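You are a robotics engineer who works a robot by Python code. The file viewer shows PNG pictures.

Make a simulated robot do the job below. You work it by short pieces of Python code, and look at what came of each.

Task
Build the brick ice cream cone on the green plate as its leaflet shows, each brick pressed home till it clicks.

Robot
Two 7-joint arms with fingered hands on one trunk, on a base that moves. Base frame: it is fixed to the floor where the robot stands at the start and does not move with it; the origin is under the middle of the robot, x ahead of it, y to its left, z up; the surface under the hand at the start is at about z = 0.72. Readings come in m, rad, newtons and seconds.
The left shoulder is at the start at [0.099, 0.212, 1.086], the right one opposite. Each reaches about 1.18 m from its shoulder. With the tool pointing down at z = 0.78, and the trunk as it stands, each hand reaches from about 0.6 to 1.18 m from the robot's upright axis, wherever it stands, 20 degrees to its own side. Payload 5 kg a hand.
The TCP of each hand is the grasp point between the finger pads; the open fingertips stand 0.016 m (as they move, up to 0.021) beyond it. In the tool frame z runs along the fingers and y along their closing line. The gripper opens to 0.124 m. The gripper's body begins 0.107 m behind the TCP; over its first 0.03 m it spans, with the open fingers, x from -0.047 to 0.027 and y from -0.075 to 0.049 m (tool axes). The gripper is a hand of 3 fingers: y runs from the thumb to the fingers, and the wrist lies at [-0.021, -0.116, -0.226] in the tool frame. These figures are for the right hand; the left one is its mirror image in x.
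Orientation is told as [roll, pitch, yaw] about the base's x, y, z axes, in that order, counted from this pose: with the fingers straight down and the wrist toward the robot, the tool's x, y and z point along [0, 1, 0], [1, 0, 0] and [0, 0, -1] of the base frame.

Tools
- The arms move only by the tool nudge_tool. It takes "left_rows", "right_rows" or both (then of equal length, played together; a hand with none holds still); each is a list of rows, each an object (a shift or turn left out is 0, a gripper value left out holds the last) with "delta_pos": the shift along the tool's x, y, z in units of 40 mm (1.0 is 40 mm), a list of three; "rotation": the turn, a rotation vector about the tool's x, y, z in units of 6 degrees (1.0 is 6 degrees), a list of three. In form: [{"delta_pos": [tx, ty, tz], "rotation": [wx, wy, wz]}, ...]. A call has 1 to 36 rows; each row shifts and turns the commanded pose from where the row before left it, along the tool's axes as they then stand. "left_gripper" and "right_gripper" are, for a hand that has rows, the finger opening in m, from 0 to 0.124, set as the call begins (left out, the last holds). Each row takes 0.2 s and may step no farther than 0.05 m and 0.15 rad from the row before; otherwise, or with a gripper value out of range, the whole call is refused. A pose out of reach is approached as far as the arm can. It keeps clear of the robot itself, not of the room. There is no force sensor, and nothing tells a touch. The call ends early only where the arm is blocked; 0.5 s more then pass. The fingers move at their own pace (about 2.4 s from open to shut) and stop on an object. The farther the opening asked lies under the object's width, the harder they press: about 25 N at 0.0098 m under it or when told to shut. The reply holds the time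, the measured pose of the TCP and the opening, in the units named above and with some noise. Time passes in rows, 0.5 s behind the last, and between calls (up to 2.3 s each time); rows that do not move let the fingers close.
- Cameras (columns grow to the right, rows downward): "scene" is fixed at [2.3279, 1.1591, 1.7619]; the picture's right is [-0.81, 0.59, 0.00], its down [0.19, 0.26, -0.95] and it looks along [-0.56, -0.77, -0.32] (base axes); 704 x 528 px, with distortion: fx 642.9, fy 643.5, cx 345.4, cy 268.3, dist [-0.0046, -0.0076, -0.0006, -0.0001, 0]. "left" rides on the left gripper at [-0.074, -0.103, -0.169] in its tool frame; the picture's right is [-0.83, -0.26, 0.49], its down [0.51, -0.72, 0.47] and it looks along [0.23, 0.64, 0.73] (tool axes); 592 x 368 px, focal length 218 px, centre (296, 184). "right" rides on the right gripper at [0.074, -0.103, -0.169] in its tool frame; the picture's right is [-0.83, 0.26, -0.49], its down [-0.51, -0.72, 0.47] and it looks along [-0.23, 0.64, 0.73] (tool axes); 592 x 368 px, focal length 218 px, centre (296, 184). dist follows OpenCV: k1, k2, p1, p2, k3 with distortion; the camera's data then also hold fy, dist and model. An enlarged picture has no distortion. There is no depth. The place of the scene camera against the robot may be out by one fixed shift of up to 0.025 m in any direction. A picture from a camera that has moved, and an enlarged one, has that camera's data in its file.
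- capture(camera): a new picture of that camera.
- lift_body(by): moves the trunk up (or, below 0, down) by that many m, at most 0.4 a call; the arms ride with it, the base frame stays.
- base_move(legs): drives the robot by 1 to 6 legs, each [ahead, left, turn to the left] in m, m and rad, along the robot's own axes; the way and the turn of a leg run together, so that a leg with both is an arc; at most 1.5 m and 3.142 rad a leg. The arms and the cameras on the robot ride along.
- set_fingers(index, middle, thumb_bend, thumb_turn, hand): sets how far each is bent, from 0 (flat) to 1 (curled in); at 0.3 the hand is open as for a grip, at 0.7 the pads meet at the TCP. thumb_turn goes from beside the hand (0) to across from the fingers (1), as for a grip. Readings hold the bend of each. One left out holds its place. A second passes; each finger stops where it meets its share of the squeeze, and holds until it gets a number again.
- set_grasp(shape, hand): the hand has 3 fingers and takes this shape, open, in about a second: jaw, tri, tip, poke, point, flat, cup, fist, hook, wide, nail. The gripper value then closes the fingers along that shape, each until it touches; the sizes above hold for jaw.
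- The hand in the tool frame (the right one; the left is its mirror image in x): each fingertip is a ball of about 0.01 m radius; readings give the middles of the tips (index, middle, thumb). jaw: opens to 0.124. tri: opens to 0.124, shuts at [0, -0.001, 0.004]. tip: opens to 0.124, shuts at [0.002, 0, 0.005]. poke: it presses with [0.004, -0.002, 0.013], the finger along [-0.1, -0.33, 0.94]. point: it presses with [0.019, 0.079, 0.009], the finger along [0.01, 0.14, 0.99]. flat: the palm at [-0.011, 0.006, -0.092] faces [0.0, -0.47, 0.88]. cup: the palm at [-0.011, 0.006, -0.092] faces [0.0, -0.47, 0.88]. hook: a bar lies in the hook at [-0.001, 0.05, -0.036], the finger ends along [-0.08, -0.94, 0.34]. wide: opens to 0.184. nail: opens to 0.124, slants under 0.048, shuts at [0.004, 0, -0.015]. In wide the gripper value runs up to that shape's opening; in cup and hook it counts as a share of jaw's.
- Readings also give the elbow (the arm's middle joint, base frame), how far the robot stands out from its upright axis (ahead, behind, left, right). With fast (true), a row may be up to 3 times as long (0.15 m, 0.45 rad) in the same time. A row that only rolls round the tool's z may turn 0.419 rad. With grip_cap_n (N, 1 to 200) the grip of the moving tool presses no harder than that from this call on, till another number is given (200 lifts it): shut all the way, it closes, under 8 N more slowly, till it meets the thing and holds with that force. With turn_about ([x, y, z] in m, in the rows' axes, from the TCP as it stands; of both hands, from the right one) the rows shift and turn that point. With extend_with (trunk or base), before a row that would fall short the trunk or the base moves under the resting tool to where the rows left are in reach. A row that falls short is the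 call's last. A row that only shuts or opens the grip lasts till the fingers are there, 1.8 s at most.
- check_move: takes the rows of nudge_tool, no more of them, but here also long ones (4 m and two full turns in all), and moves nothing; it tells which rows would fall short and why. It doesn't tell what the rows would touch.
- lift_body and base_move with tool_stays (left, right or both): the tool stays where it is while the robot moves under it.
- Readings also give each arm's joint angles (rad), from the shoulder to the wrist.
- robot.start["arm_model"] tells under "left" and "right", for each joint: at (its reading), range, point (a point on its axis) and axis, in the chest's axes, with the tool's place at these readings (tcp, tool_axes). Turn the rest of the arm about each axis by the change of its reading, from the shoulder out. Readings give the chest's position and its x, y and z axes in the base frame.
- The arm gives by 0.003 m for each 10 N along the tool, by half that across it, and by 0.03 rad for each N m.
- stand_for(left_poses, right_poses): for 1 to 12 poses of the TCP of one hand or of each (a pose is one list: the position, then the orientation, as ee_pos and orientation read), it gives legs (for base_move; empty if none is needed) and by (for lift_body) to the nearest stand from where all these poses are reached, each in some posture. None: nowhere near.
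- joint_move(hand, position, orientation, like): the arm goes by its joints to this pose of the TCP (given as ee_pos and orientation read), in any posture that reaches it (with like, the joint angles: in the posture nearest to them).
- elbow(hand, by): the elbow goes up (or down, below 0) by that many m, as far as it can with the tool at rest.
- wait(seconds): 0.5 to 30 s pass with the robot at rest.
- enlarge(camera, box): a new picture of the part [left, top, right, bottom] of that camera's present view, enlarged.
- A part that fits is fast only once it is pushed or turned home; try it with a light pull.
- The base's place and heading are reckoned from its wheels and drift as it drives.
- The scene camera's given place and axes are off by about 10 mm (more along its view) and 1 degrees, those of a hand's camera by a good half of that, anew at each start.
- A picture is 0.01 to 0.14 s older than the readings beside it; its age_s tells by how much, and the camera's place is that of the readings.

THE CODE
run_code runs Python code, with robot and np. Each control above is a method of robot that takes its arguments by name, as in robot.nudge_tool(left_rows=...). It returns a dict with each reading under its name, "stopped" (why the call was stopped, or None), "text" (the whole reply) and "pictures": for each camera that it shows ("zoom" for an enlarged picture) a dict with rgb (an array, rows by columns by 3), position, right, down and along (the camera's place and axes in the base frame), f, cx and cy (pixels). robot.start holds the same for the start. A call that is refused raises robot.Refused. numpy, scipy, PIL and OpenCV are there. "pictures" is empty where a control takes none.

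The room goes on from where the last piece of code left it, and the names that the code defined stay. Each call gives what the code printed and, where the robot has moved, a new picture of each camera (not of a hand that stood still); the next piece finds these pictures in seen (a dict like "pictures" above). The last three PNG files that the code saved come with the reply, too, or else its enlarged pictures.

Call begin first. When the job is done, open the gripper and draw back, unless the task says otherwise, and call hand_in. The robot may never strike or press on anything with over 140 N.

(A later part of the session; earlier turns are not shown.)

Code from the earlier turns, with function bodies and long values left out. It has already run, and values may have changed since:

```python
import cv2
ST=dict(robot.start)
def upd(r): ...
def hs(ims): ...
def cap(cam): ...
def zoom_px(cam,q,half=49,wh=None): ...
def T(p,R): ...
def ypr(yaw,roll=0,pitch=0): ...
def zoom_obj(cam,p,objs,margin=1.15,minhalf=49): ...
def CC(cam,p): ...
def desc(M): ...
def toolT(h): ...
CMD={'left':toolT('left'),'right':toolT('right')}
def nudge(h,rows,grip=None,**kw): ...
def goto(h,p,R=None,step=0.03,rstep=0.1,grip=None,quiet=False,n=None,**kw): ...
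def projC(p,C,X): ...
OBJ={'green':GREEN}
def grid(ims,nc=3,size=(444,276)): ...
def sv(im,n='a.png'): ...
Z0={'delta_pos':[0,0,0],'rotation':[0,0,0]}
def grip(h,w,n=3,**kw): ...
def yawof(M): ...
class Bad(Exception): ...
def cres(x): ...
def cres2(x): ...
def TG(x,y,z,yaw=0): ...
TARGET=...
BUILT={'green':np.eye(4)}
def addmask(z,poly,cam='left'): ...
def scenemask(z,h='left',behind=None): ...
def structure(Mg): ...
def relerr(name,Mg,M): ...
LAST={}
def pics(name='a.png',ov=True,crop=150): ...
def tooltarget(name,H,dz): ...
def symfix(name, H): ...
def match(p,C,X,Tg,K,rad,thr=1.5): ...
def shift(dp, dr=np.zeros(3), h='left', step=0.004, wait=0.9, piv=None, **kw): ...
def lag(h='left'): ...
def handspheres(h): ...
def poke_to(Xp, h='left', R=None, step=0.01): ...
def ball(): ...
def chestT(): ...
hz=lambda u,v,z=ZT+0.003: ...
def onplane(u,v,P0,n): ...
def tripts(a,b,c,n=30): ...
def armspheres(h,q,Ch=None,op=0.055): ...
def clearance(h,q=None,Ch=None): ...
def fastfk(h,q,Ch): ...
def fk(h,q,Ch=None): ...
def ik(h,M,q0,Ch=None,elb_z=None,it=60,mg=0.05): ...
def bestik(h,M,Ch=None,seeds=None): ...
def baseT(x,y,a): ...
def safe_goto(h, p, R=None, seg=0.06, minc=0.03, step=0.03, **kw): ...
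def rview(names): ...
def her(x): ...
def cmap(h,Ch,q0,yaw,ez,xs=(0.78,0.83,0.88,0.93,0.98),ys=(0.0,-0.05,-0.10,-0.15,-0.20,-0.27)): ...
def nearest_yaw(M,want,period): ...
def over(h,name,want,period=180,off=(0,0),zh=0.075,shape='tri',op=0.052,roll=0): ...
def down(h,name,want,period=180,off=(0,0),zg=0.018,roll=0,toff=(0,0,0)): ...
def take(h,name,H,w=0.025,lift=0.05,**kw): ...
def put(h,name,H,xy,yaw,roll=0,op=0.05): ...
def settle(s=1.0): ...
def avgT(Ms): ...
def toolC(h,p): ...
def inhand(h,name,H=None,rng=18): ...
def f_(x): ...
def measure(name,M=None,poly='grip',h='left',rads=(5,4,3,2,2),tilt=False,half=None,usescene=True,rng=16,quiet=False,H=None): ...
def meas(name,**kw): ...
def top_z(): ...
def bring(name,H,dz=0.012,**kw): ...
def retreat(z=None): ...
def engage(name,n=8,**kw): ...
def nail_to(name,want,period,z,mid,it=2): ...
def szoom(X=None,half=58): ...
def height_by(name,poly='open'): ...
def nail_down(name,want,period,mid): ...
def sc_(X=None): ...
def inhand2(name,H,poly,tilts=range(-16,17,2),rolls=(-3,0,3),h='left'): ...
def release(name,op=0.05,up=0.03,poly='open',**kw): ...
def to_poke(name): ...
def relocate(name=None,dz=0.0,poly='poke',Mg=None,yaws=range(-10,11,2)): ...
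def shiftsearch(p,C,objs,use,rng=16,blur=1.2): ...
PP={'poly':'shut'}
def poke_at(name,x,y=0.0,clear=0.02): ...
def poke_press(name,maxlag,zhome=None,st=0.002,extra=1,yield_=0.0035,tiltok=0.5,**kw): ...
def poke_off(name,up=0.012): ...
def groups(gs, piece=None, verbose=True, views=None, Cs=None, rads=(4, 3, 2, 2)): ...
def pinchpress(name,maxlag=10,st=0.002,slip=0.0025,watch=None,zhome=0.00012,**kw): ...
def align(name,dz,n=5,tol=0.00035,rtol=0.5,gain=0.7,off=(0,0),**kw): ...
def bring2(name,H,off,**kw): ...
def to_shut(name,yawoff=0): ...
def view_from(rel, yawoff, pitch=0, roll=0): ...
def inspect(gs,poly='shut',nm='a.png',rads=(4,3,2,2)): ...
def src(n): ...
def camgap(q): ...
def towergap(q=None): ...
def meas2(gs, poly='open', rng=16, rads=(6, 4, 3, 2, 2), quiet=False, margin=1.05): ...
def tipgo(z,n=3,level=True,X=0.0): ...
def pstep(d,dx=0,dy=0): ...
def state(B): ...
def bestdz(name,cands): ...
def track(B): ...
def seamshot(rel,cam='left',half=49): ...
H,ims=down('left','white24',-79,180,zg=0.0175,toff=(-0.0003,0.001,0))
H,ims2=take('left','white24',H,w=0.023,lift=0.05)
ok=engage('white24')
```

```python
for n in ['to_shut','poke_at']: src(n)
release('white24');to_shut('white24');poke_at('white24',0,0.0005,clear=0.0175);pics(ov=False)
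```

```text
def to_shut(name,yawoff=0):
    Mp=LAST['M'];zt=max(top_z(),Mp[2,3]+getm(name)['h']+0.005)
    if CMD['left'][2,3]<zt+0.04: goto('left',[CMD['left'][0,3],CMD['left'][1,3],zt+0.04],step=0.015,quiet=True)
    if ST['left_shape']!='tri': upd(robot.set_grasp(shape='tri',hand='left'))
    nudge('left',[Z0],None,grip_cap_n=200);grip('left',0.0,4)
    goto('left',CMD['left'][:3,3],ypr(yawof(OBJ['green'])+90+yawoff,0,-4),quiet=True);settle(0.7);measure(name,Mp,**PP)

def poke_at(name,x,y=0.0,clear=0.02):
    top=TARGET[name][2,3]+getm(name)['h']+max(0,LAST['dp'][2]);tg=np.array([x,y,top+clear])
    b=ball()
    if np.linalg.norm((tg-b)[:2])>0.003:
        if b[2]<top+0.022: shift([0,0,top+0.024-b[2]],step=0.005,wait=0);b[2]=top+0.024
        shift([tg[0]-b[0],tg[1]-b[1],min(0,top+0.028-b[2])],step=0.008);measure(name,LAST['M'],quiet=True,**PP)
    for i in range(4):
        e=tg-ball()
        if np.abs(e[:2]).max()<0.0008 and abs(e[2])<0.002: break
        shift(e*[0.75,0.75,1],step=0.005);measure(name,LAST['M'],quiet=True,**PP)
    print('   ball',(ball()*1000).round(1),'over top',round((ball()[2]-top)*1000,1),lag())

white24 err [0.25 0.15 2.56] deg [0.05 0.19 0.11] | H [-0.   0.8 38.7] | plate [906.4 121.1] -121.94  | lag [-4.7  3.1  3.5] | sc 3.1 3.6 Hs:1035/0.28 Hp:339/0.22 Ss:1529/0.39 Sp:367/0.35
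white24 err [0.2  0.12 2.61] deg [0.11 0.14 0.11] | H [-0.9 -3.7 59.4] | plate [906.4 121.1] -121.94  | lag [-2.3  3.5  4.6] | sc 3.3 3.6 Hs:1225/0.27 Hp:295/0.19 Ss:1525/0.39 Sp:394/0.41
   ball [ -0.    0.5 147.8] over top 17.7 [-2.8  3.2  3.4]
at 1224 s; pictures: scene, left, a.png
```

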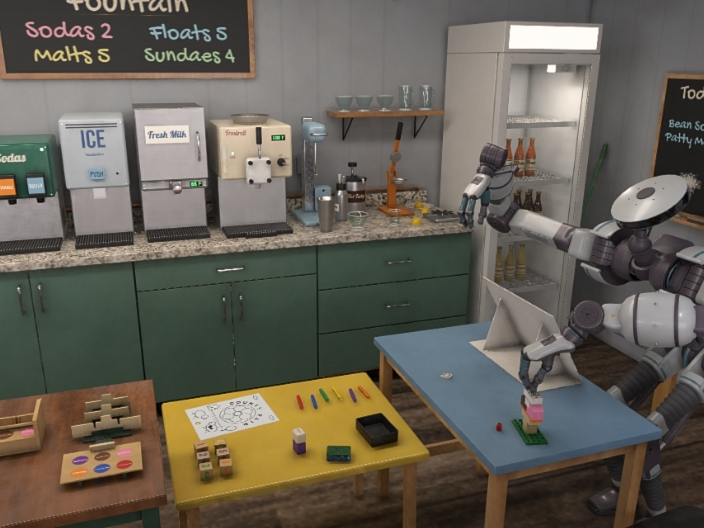

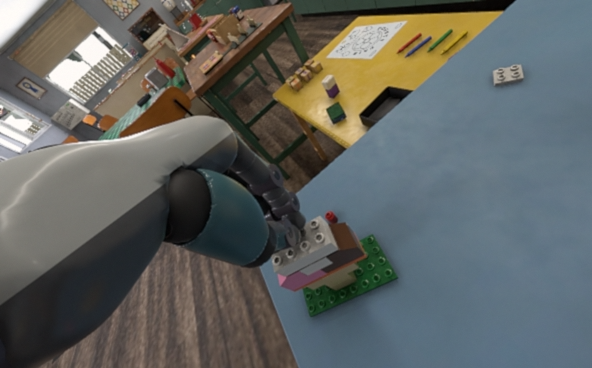

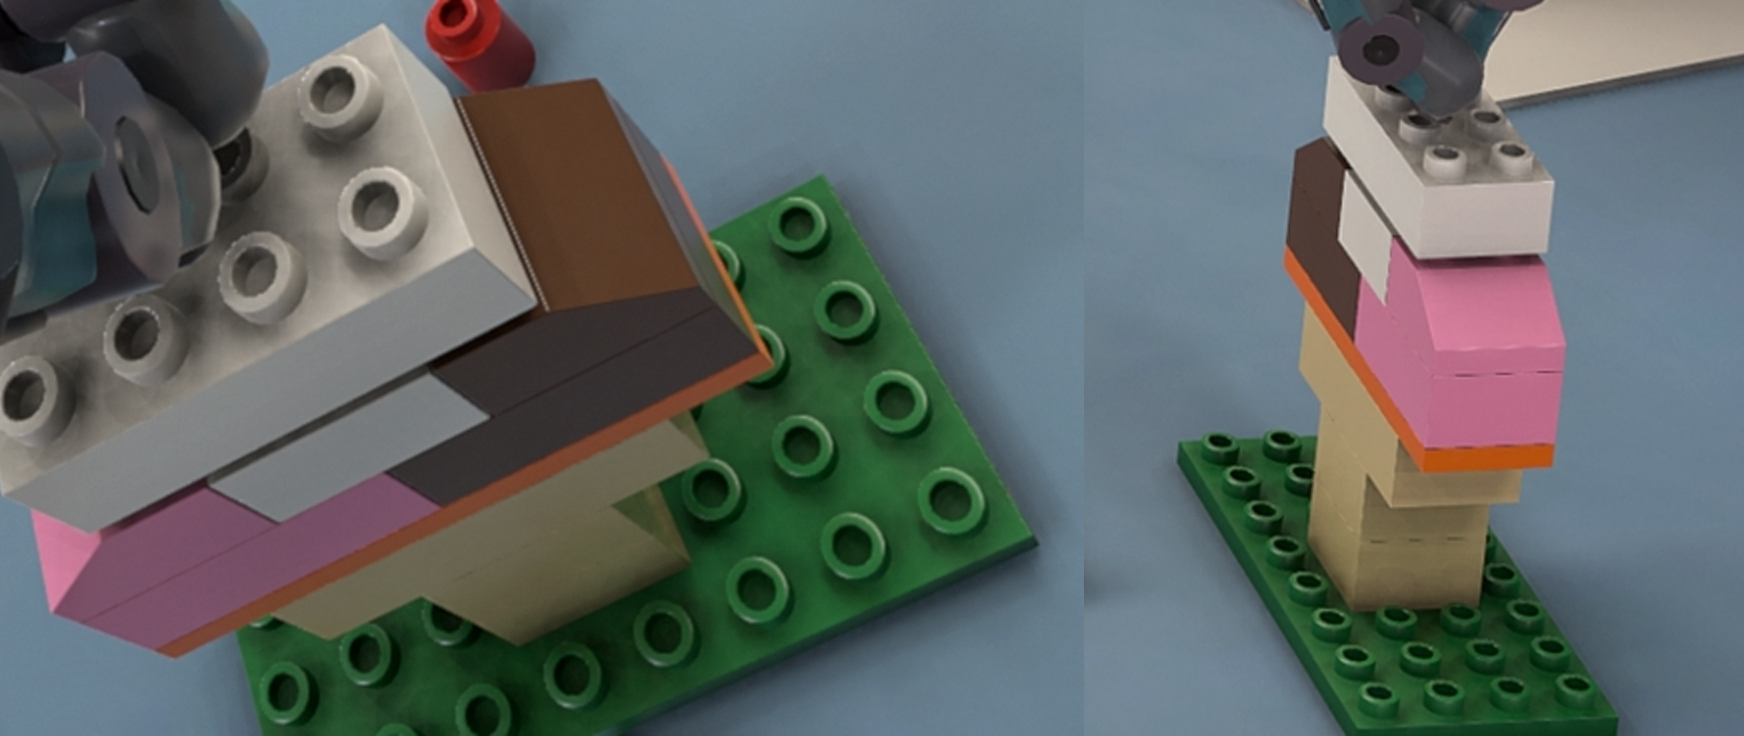

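```python
def cpress(name,maxlag,zhome=0.00025,st=0.002,extra=2,n=20,first=0.0,lean=0.7):
    up=[k for k in BUILT if k not in('green','tanA','tanB')];up=['tan24']+[k for k in up if k!='tan24']
    t0=np.array(ST['left_fingertips']);nh=0
    for i in range(n):
        shift([0,0,-(first if (i==0 and first) else st)],step=0.001,wait=0.5);dp,dr=measure(name,LAST['M'],**PP);dt=np.array(ST['left_fingertips'])-t0
        a,b=groups([up],name,verbose=False)[0]
        print('      ball',(ball()*1000).round(1),'tips',round(np.abs(dt).max()*1000,1),'upper tower',a.round(2),b.round(2))
        if lag()[2]<-maxlag or min(LAST['sc'])<1.2 or np.degrees(np.abs(dr[:2]).max())>5 or np.abs(dt).max()>0.004: return 'limit'
        if np.abs(b[:2]).max()>lean: return 'lean'
        if dp[2]<zhome and np.degrees(np.abs(dr[:2]).max())<0.5:
            nh+=1
            if nh>extra: return 'home'
print(cpress('white24',19,first=0.003));pics(ov=False)
```

```text
white24 err [0.2  0.09 2.68] deg [ 0.03  0.11 -0.02] | H [-0.1 -3.2 38.2] | plate [906.4 121.1] -121.96  | lag [-2.5  4.2  4.2] | sc 3.1 3.1 Hs:1261/0.26 Hp:188/0.27 Ss:1525/0.38 Sp:231/0.35
      ball [ -0.1  -0.5 145.2] tips 0.0 upper tower [-0.04  0.03  0.49] [-0.08 -0.    0.02]
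white24 err [0.17 0.06 2.72] deg [0.07 0.18 0.04] | H [-0.2 -3.3 36.1] | plate [906.3 121.1] -121.97  | lag [-3.7  3.9  3.2] | sc 3.2 3.3 Hs:1230/0.26 Hp:175/0.25 Ss:1551/0.40 Sp:230/0.36
      ball [ -0.2  -0.3 143.2] tips 2.0 upper tower [-0.05  0.    0.51] [-0.01 -0.    0.02]
white24 err [0.15 0.1  2.69] deg [0.05 0.23 0.02] | H [-0.1 -3.4 35.9] | plate [906.4 121.1] -121.95  | lag [-3.9  2.6  1.9] | sc 3.2 3.3 Hs:1239/0.26 Hp:173/0.22 Ss:1530/0.39 Sp:226/0.36
      ball [ -0.1  -0.2 142.9] tips 2.0 upper tower [-0.03  0.02  0.49] [-0.06  0.02  0.02]
white24 err [0.13 0.12 2.68] deg [ 0.02  0.27 -0.  ] | H [-0.  -3.7 35.7] | plate [906.4 121.1] -121.94  | lag [-4.   2.3  0.1] | sc 3.1 3.2 Hs:1257/0.25 Hp:172/0.22 Ss:1533/0.38 Sp:223/0.36
      ball [ -0.1   0.  142.8] tips 2.0 upper tower [-0.02  0.03  0.46] [-0.08  0.03  0.01]
white24 err [0.12 0.13 2.66] deg [-0.04  0.36 -0.01] | H [ 0.  -3.9 35.5] | plate [906.4 121. ] -121.93  | lag [-4.2  2.1 -1.6] | sc 3.1 3.2 Hs:1250/0.27 Hp:172/0.26 Ss:1541/0.37 Sp:228/0.39
      ball [ -0.    0.2 142.5] tips 1.6 upper tower [-0.01  0.03  0.44] [-0.1   0.07  0.02]
white24 err [0.14 0.12 2.62] deg [-0.38  0.42  0.  ] | H [ 0.1 -4.1 35.3] | plate [906.4 121. ] -121.93  | lag [-3.6  3.1 -3.9] | sc 3.1 3.4 Hs:1243/0.25 Hp:172/0.22 Ss:1535/0.36 Sp:234/0.36
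      ball [  0.    0.4 142.4] tips 2.0 upper tower [-0.01  0.03  0.44] [-0.12  0.08  0.01]
white24 err [0.16 0.06 2.47] deg [-0.91  0.78 -0.  ] | H [ 0.2 -4.2 35.1] | plate [906.3 121.1] -121.94  | lag [-3.7  3.2 -5.5] | sc 3.2 3.4 Hs:1255/0.25 Hp:170/0.28 Ss:1533/0.40 Sp:228/0.39
      ball [  0.2   0.4 142. ] tips 1.3 upper tower [-0.02  0.02  0.47] [-0.03  0.04  0.01]
white24 err [ 0.13 -0.02  1.61] deg [-2.79  1.87  0.03] | H [ 0.5 -4.9 34.5] | plate [906.3 121.1] -121.95  | lag [-3.5  2.4 -6.1] | sc 3.2 3.0 Hs:1239/0.27 Hp:169/0.22 Ss:1523/0.40 Sp:219/0.45
      ball [  0.5   1.1 140.6] tips 2.6 upper tower [-0.18  0.02  0.49] [-0.06  0.06  0.  ]
white24 err [0.11 0.1  0.84] deg [-1.9   1.02 -0.13] | H [ 0.3 -4.6 34.6] | plate [906.3 121. ] -121.91  | lag [-3.4  1.8 -7.6] | sc 2.9 3.5 Hs:1242/0.28 Hp:169/0.29 Ss:1536/0.41 Sp:225/0.54
      ball [  0.1   0.8 139.9] tips 2.6 upper tower [-0.07  0.08  0.5 ] [-0.08  0.35  0.03]
white24 err [0.09 0.17 0.63] deg [-1.67  0.77 -0.21] | H [ 0.2 -4.5 34.5] | plate [906.3 121. ] -121.91  | lag [-3.3  1.8 -9.3] | sc 3.0 3.6 Hs:1236/0.28 Hp:170/0.32 Ss:1517/0.40 Sp:219/0.51
      ball [ -0.1   0.8 139.6] tips 2.6 upper tower [-0.1   0.1   0.54] [-0.12  0.4   0.04]
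white24 err [-0.    0.23  0.44] deg [-1.15  0.8  -0.22] | H [ 0.3 -4.5 34.4] | plate [906.3 121. ] -121.9  | lag [ -4.1   3.  -11.4] | sc 2.9 3.5 Hs:1251/0.28 Hp:162/0.31 Ss:1522/0.40 Sp:215/0.50
      ball [ -0.1   0.7 139.3] tips 2.6 upper tower [ 0.02 -0.16  0.42] [-0.4   0.46 -0.02]
white24 err [-0.21  0.44  0.32] deg [-0.23  1.21 -0.51] | H [ 0.5 -4.2 34.3] | plate [906.3 121. ] -121.88  | lag [ -4.5   3.  -13.2] | sc 2.8 3.1 Hs:1239/0.27 Hp:142/0.35 Ss:1496/0.42 Sp:219/0.50
      ball [ -0.1   0.5 139. ] tips 2.0 upper tower [0.04 0.   0.53] [-0.32  0.6  -0.  ]
white24 err [-0.22  0.47  0.26] deg [ 0.04  1.24 -0.58] | H [ 0.6 -4.2 34.3] | plate [906.3 121. ] -121.87  | lag [ -4.5   3.1 -15. ] | sc 2.8 2.7 Hs:1254/0.27 Hp:132/0.39 Ss:1500/0.41 Sp:220/0.55
      ball [ -0.1   0.4 139. ] tips 2.0 upper tower [0.02 0.04 0.55] [-0.3   0.59  0.  ]
white24 err [-0.26  0.54  0.18] deg [ 0.31  1.31 -0.59] | H [ 0.7 -4.2 34.3] | plate [906.3 120.9] -121.88  | lag [ -4.6   3.  -16.9] | sc 2.6 2.6 Hs:1235/0.29 Hp:121/0.40 Ss:1489/0.41 Sp:216/0.52
      ball [ -0.    0.5 138.9] tips 2.0 upper tower [0.01 0.09 0.55] [-0.28  0.59 -0.  ]
white24 err [-0.27  0.56  0.16] deg [ 0.37  1.36 -0.6 ] | H [ 0.7 -4.4 34.1] | plate [906.3 120.9] -121.87  | lag [ -4.4   2.1 -17.6] | sc 2.6 2.3 Hs:1255/0.29 Hp:122/0.39 Ss:1479/0.41 Sp:206/0.51
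      ball [ -0.    0.6 138.8] tips 2.0 upper tower [0.02 0.1  0.55] [-0.28  0.62  0.  ]
white24 err [-0.29  0.63  0.15] deg [ 0.41  1.41 -0.61] | H [ 0.8 -4.5 34. ] | plate [906.3 120.9] -121.88  | lag [ -4.5   1.9 -19.5] | sc 2.6 2.4 Hs:1259/0.30 Hp:117/0.41 Ss:1482/0.41 Sp:204/0.49
      ball [  0.    0.7 138.6] tips 2.0 upper tower [0.03 0.09 0.53] [-0.33  0.63 -0.03]
limit
at 1247 s; pictures: scene, right, left, a.png
```

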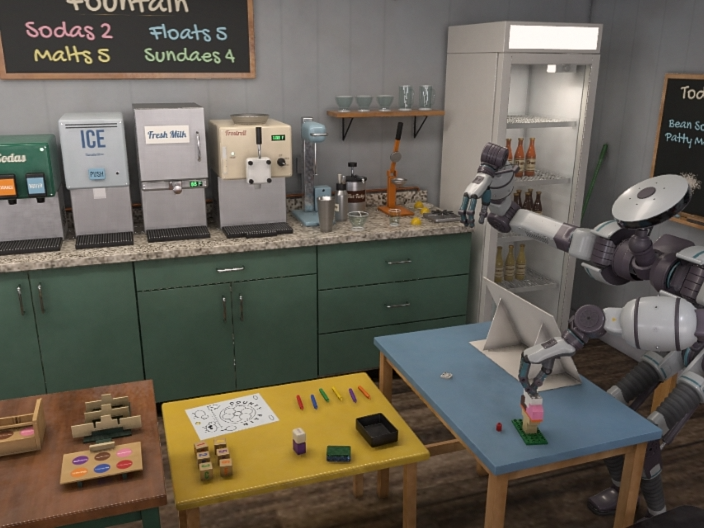

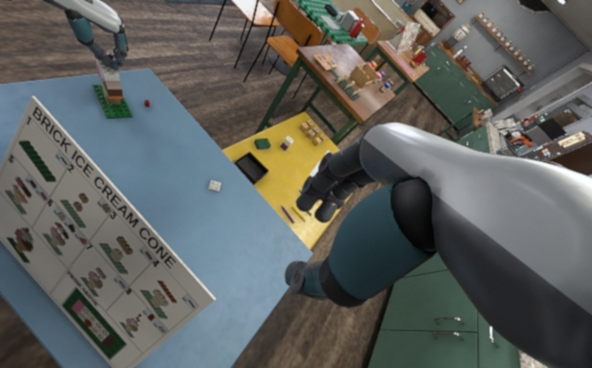

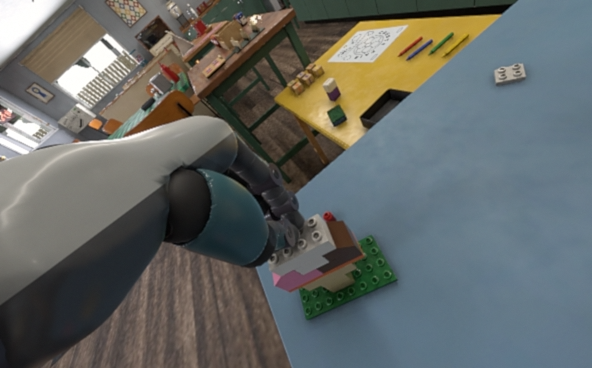

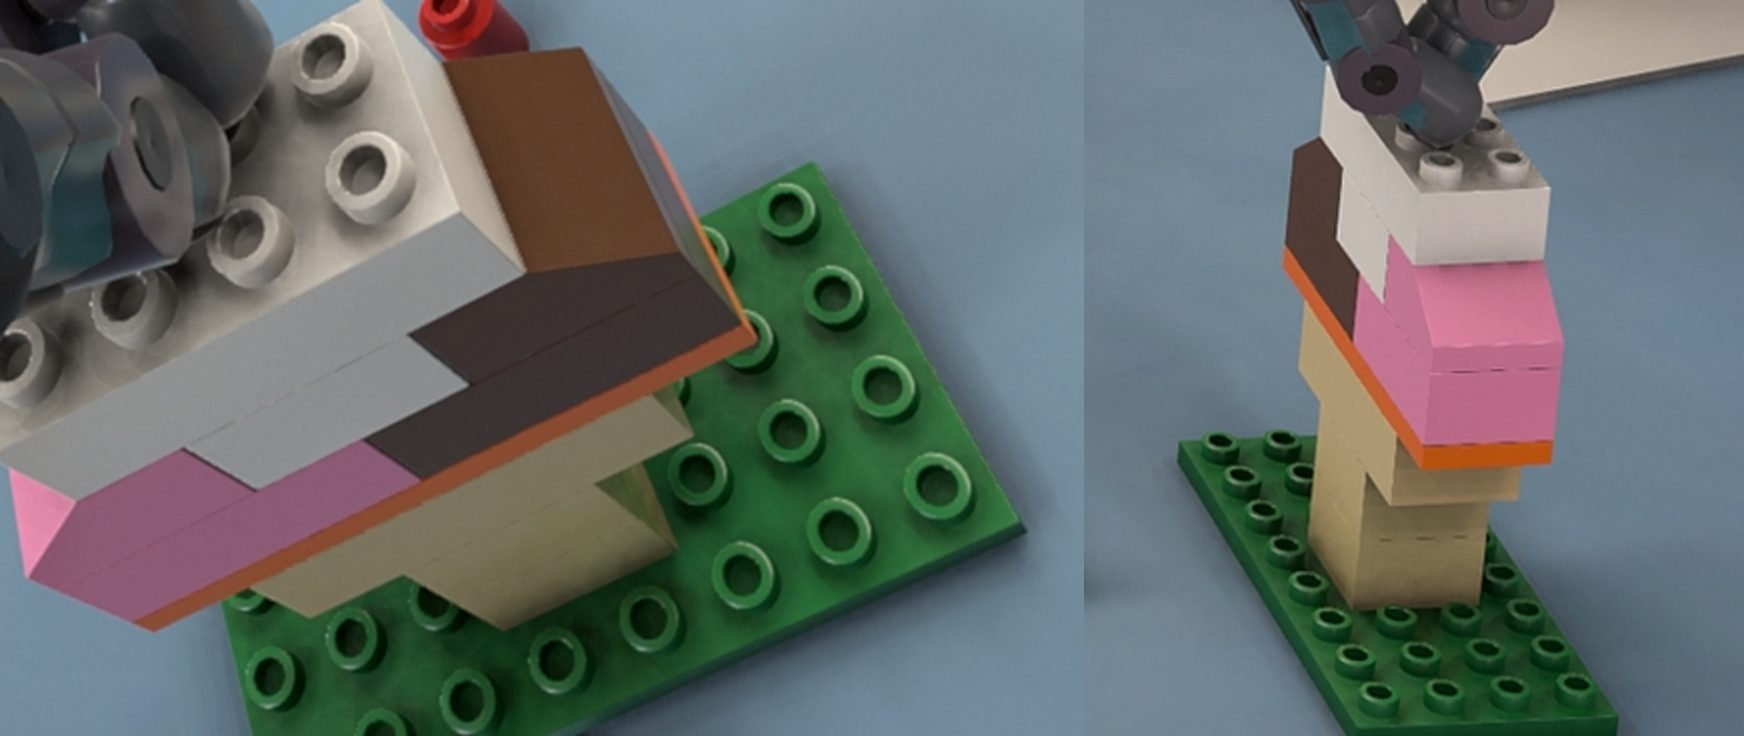

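```python
poke_off('white24',0.03);BUILT['white24']=TARGET['white24']
B=meas2([['tanA'],['tanB'],['tan24'],['orange'],['pink23'],['brown23'],['pinkS'],['brownS'],['white22'],['white24']],poly='shut');pics(ov=False)
```

```text
white24 err [0.07 0.15 0.06] deg [0.41 0.4  0.02] | H [ 0.  -4.5 60.2] | plate [905.8 121.6] -121.99  | lag [-2.9  4.4  2.1] | sc 2.9 3.1 Hs:1215/0.29 Hp:284/0.21 Ss:1513/0.43 Sp:378/0.46
plate [906.  121.8] -122.0 lag [-2.9  4.4  2.1] sc 2.9 tips [[13.5, 9.7, 164.2], [-15.5, 0.5, 166.8], [0.3, 1.1, 169.2]] op 0.0
      tanA [ 0.1  -0.18  0.44] [-1.19 -1.05  0.1 ]
      tanB [-0.22  0.1  -0.49] [-0.46 -0.32  0.38]
      tan24 [ 0.06 -0.07  0.62] [-0.39  0.2   0.01]
      orange [0.03 0.08 0.68] [-0.21  0.12 -0.04]
      pink23 [0.26 0.11 0.48] [-0.26 -0.47 -0.27]
      brown23 [0.05 0.05 0.75] [-0.24 -1.31  0.13]
      pinkS [-0.4   0.55  0.84] [1.06 1.76 0.97]
      brownS [0.1  0.14 0.29] [-0.14  0.72  0.24]
      white22 [0.2  0.07 0.5 ] [-0.55 -0.01  0.03]
      white24 [0.18 0.32 0.27] [-0.03  0.35  0.04]
at 1253 s; pictures: scene, right, left, a.png
```

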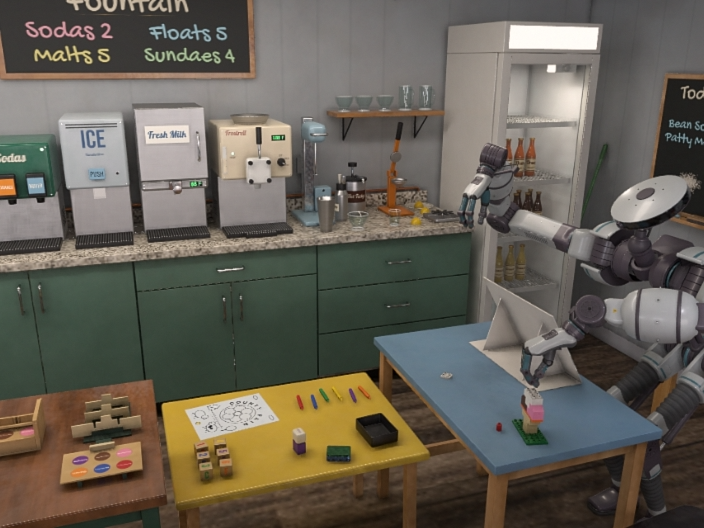

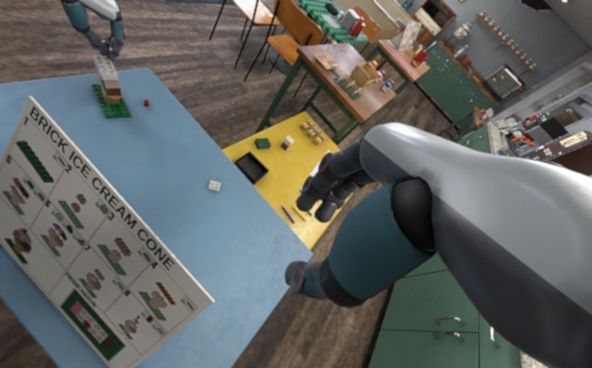

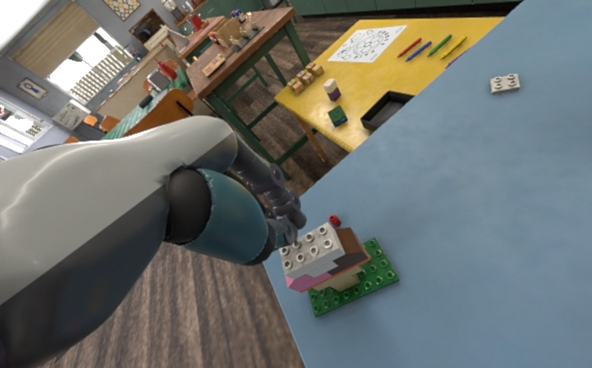

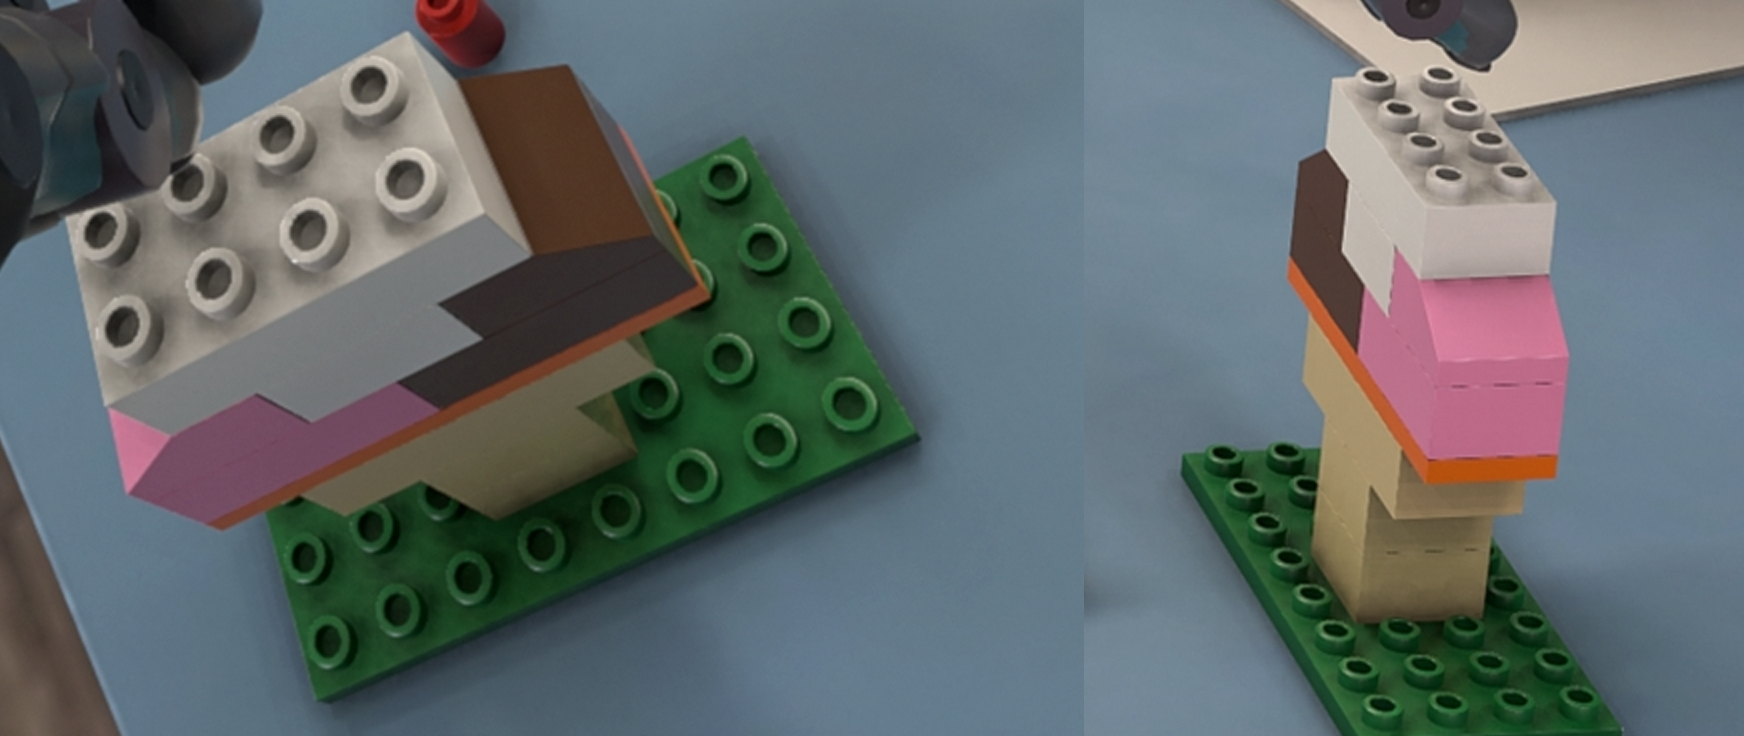

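```python
up=lambda a,f=1.5: cv2.resize(a,None,fx=f,fy=f,interpolation=cv2.INTER_CUBIC)
a=seamshot([-0.015,-0.016,0.1]);
b=seamshot([0,0,0.07],'right');c=seamshot([0,0,0.07],'scene',58)
cr=lambda im,w,h: im[im.shape[0]//2-h:im.shape[0]//2+h,im.shape[1]//2-w:im.shape[1]//2+w]
sv(up(a,2),'a.png');sv(hs([up(cr(b,130,170),3),up(cr(c,130,170),3)]),'b.png')
```

```text
at 1253 s; pictures: a.png, b.png
```

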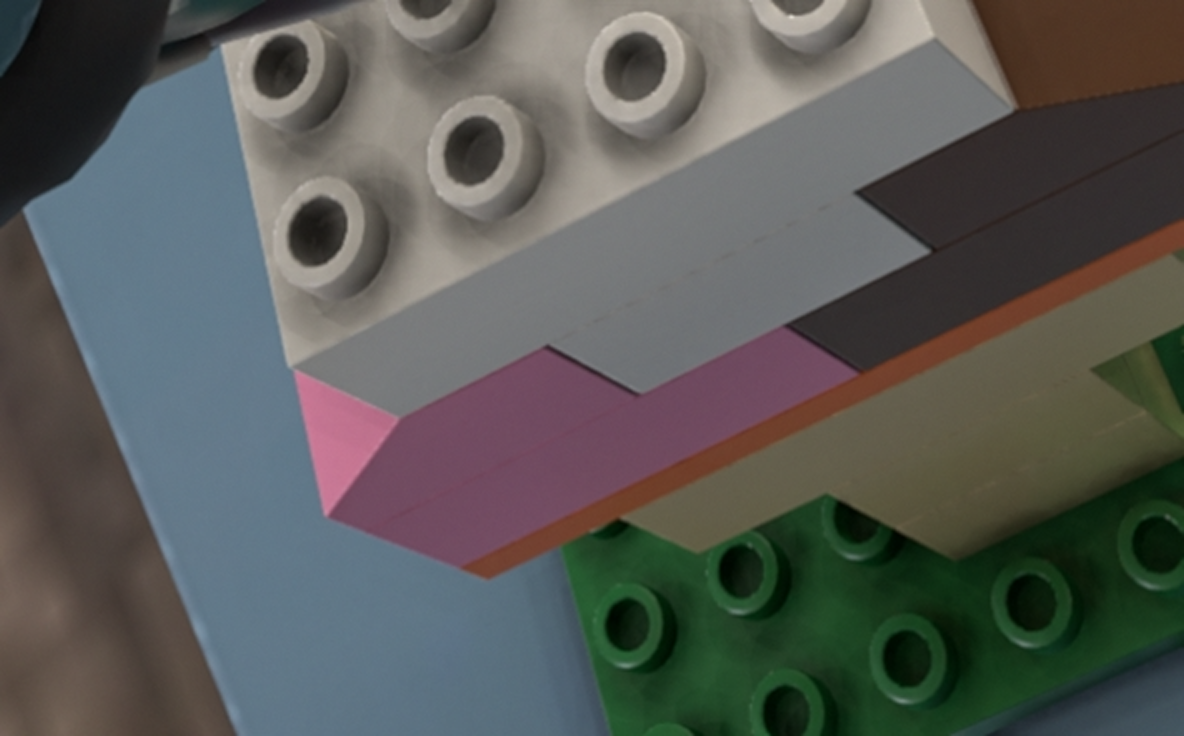

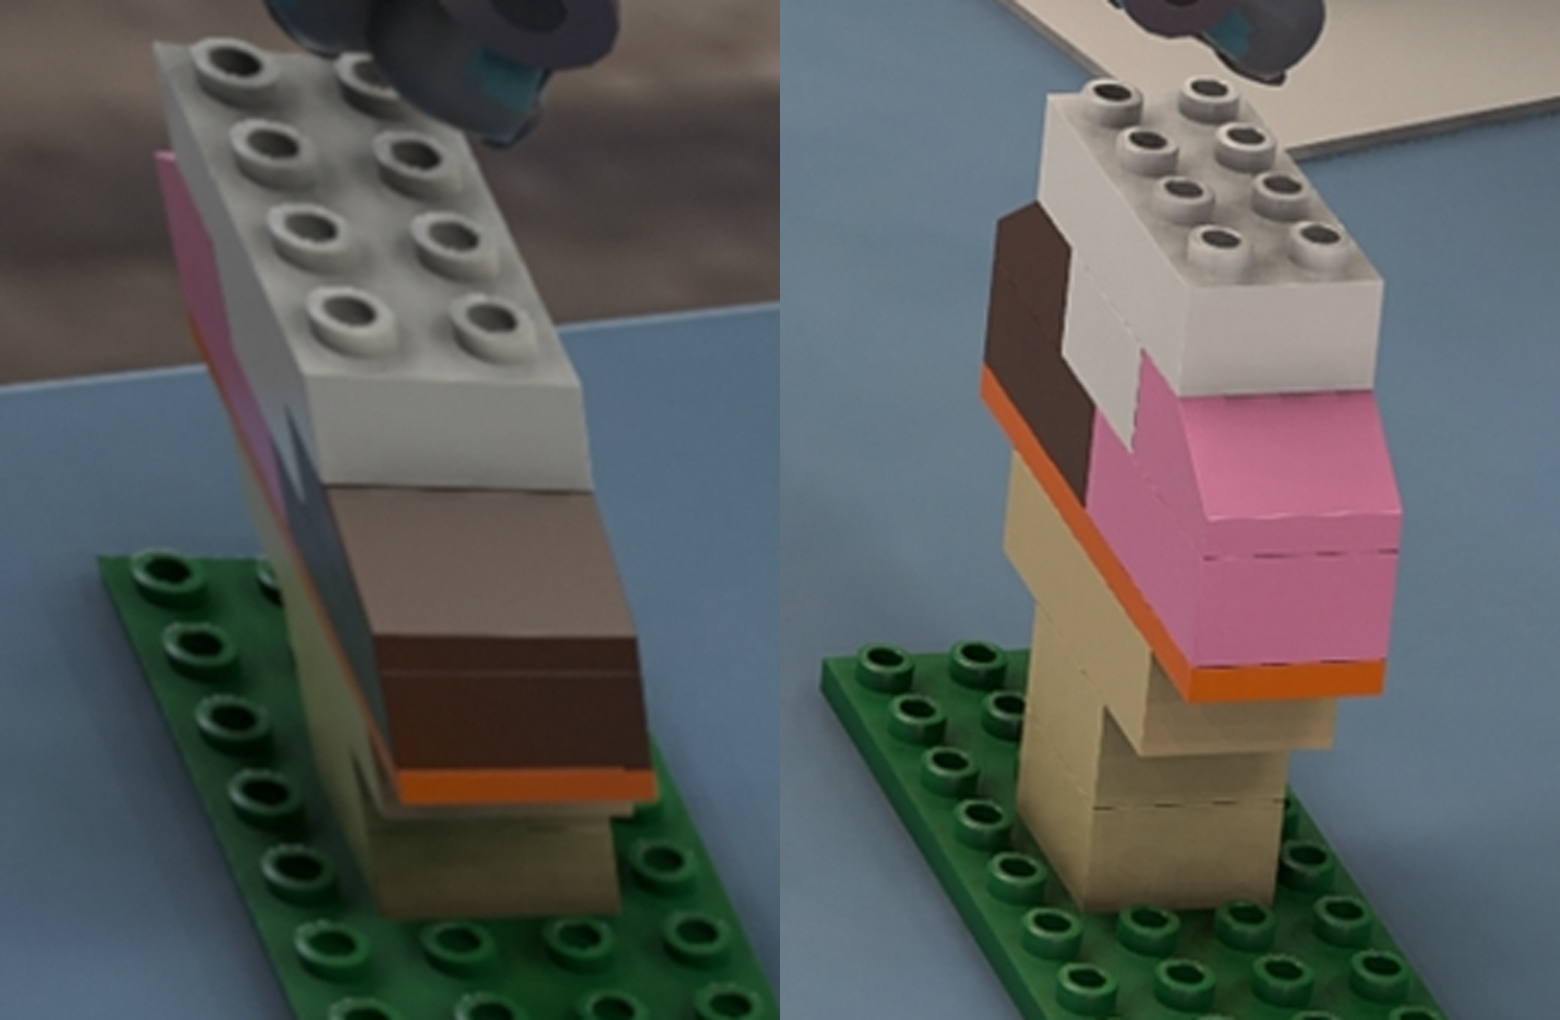

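```python
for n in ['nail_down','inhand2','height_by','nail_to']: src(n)
retreat(0.92)
upd(robot.set_grasp(shape='nail',hand='left'));grip('left',0.043,3)
q0=np.array(ST['left_joint angles']);print(ST['left_elbow'])
for ez in(1.02,1.1):
    q,e=ik('left',T([0.851,-0.275,0.73],ypr(-68)),q0,elb_z=ez,mg=0.02);print(ez,round(e,4),q.round(2),fk('left',q)[0][3].round(2),camgap(q),towergap(q),clearance('left',q))
safe_goto('left',[0.88,-0.1,0.92],ypr(-68))
safe_goto('left',[0.851,-0.275,0.90],ypr(-68));print(towergap())
im=over('left','whiteP',-68,90,zh=0.07,shape='nail',op=0.043);print(towergap(),clearance('left'),ST['left_fingertips'],ST['left_opening']);sv(im,'a.png')
```

```text
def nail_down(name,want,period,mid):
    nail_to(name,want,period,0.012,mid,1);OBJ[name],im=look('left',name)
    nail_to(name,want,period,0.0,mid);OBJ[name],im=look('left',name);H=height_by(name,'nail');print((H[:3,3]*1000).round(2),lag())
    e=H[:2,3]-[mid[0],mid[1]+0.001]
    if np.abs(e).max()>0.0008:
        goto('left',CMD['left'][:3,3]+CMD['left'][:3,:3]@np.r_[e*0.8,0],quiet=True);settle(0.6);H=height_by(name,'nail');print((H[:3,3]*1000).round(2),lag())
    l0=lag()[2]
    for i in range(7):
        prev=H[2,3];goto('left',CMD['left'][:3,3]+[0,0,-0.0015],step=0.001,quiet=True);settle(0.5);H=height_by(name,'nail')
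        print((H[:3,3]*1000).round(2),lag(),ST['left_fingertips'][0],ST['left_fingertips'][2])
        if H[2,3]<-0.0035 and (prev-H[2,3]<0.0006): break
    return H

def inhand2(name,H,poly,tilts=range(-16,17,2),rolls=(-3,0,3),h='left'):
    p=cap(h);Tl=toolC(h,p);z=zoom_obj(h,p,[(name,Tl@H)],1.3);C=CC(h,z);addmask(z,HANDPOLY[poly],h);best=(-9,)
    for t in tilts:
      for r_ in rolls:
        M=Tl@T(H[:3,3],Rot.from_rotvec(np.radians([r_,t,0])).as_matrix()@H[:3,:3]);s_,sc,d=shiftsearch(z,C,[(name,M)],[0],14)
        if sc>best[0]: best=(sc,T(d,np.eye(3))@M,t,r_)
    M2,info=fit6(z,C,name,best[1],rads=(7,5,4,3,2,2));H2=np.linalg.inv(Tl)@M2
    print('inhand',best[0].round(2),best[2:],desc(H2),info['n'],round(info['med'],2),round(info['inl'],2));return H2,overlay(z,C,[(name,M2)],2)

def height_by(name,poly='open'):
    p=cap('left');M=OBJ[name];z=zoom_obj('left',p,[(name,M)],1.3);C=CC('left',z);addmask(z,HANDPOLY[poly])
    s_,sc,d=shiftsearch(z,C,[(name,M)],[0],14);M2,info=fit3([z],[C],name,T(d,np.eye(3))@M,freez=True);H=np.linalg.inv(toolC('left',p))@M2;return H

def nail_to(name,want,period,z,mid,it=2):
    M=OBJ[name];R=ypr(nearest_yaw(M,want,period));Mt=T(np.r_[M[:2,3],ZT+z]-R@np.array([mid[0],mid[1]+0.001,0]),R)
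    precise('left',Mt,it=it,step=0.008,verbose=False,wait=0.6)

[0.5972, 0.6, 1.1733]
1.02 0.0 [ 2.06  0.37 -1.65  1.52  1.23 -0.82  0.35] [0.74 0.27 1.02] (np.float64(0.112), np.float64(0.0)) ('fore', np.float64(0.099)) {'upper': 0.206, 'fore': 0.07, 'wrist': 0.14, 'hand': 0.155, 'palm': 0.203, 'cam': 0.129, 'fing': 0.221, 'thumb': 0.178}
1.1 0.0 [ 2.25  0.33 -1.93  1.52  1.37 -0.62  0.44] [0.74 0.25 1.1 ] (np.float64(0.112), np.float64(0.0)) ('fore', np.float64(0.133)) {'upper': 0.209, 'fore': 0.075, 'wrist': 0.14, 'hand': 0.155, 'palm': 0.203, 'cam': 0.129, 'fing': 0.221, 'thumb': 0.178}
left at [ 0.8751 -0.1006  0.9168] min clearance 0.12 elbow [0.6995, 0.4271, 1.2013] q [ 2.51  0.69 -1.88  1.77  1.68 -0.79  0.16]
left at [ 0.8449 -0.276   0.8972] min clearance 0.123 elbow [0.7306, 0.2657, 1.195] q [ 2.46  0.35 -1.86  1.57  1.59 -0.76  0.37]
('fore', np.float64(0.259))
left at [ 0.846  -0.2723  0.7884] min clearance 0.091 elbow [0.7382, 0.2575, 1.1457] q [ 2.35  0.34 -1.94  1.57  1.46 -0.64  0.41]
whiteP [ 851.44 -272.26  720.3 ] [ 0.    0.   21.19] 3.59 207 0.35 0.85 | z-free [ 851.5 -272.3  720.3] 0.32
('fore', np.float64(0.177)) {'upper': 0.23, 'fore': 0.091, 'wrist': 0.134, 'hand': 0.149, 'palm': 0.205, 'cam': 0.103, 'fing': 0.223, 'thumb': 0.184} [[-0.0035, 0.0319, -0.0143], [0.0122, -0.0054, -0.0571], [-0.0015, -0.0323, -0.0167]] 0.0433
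at 1264 s; pictures: scene, left, a.png
```

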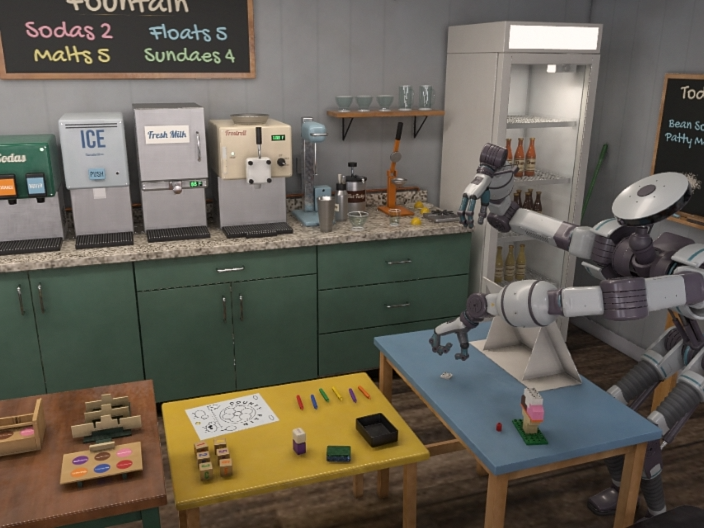

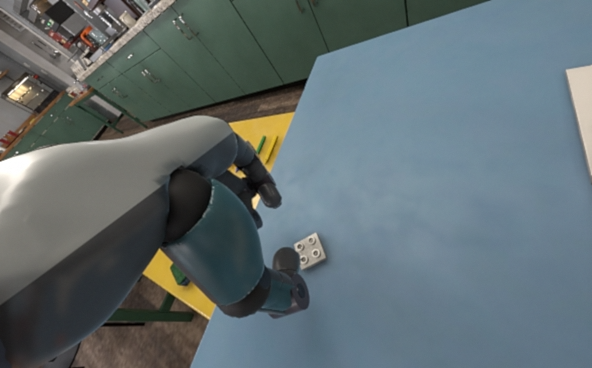

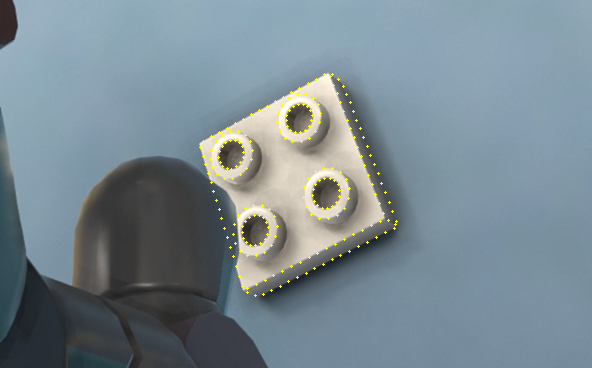

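```python
H=nail_down('whiteP',-68,90,np.array([-0.0035,-0.001,0]));print(desc(H),clearance('left'),towergap())
p=cap('left');a=zoom_obj('left',p,[('whiteP',OBJ['whiteP'])],1.6)['rgb'];ps=cap('scene');b=zoom_px('scene',projC(ps,CC('scene',ps),OBJ['whiteP'][:3,3][None])[0],58)['rgb']
sv(hs([up(a,1.4),cr(b,250,257)]),'a.png')
```

```text
whiteP [ 851.25 -272.74  720.3 ] [ 0.    0.   21.32] 3.34 201 0.42 0.7 | z-free [ 850.7 -272.3  721.4] 0.5
whiteP [ 852.26 -274.21  720.3 ] [ 0.    0.   21.17] 3.4 202 0.41 0.72 | z-free [ 851.9 -273.9  720.9] 0.44
[-5.3  -1.54 -0.86] [-2.   4.   2.7]
[-3.43 -0.35 -0.71] [-2.5  4.8  0.8]
[-3.46 -0.47 -2.31] [-2.4  5.1  2.9] [-0.0035, 0.0319, -0.0143] [-0.0015, -0.0323, -0.0167]
[-3.52 -0.47 -3.59] [-3.5  4.7  1.9] [-0.0035, 0.0319, -0.0143] [-0.0015, -0.0323, -0.0167]
[-3.44 -0.6  -4.9 ] [-3.2  6.   1.9] [-0.0031, 0.031, -0.0153] [-0.0015, -0.0323, -0.0167]
[-3.53 -0.64 -5.32] [-2.8  5.1  1.5] [-0.0031, 0.031, -0.0153] [-0.0015, -0.0323, -0.0167]
[-3.53 -0.64 -5.32] [-179.8    -0.18   -0.03] {'upper': 0.209, 'fore': 0.076, 'wrist': 0.145, 'hand': 0.16, 'palm': 0.197, 'cam': 0.137, 'fing': 0.222, 'thumb': 0.177} ('fore', np.float64(0.125))
at 1275 s; pictures: scene, left, a.png
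```

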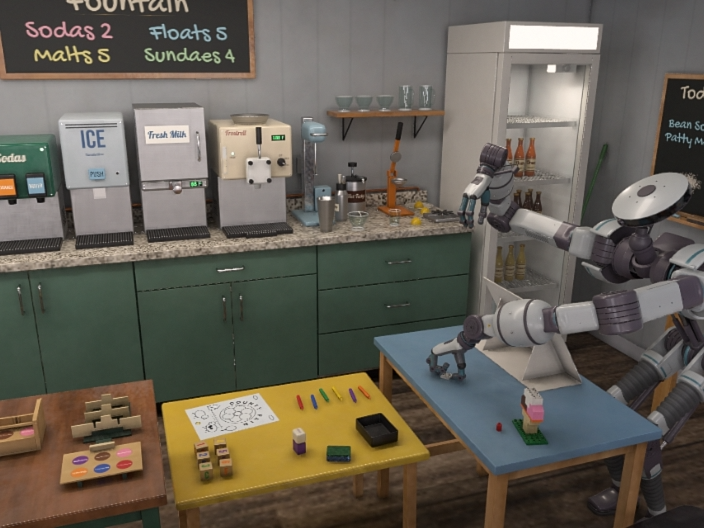

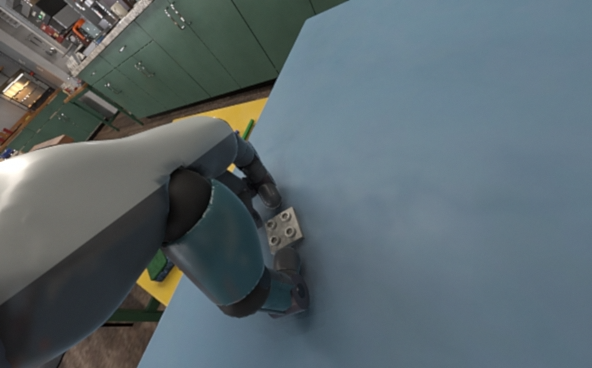

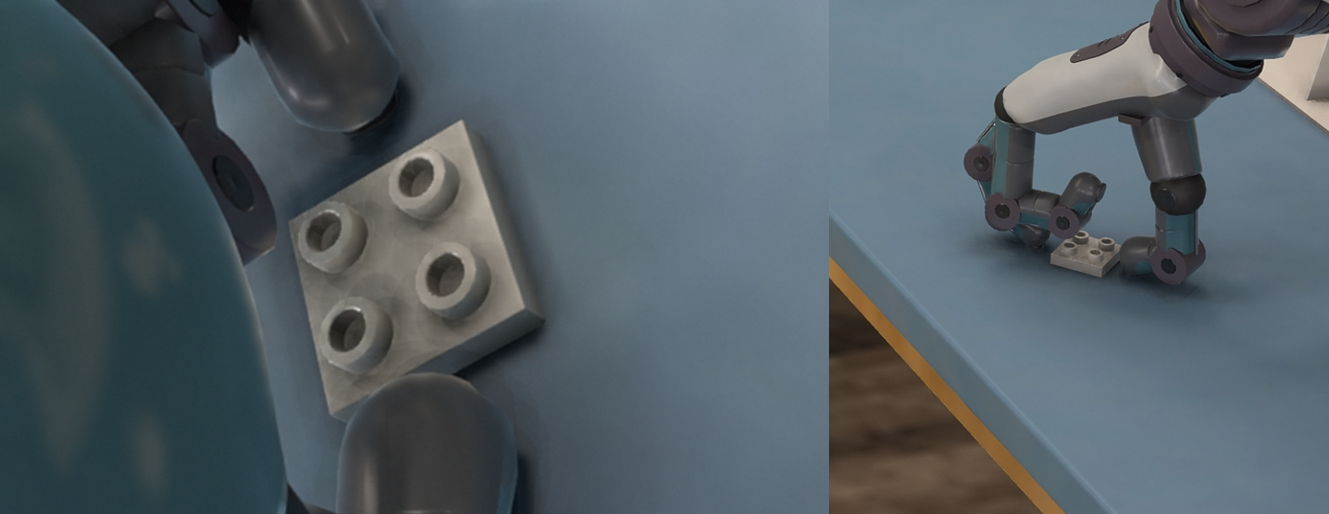

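```python
nudge('left',[Z0]*5,0.0,grip_cap_n=5);nudge('left',[Z0]*3,0.0,grip_cap_n=10);settle(0.5);print(ST['left_opening'],ST['left_fingertips'])
H1,im1=inhand2('whiteP',H,'nailgrip',tilts=range(-8,9,4))
goto('left',CMD['left'][:3,3]+[0,0,0.012],step=0.004,quiet=True);settle(0.6)
H2,im2=inhand2('whiteP',H1,'nailgrip',tilts=range(-12,13,3));print(ST['left_opening'],desc(toolT('left')@H2))
ps=cap('scene');b=zoom_px('scene',projC(ps,CC('scene',ps),OBJ['whiteP'][:3,3][None])[0],58)['rgb']
sv(hs([im2,up(cr(b,120,122),3)[:736]]),'a.png')
```

```text
0.026 [[-0.0052, 0.0219, -0.0145], [0.0122, -0.0035, -0.066], [-0.0036, -0.0243, -0.0168]]
inhand 3.43 (0, 0) [-3.27  0.73 -4.96] [-179.6     0.56    0.41] 153 0.4 0.79
inhand 3.4 (9, -3) [-2.48  0.3  -2.27] [178.3    8.5    0.34] 171 0.32 0.77
0.0239 [ 851.59 -272.17  728.76] [-1.7  -8.67 20.79]
at 1281 s; pictures: scene, left, a.png
```

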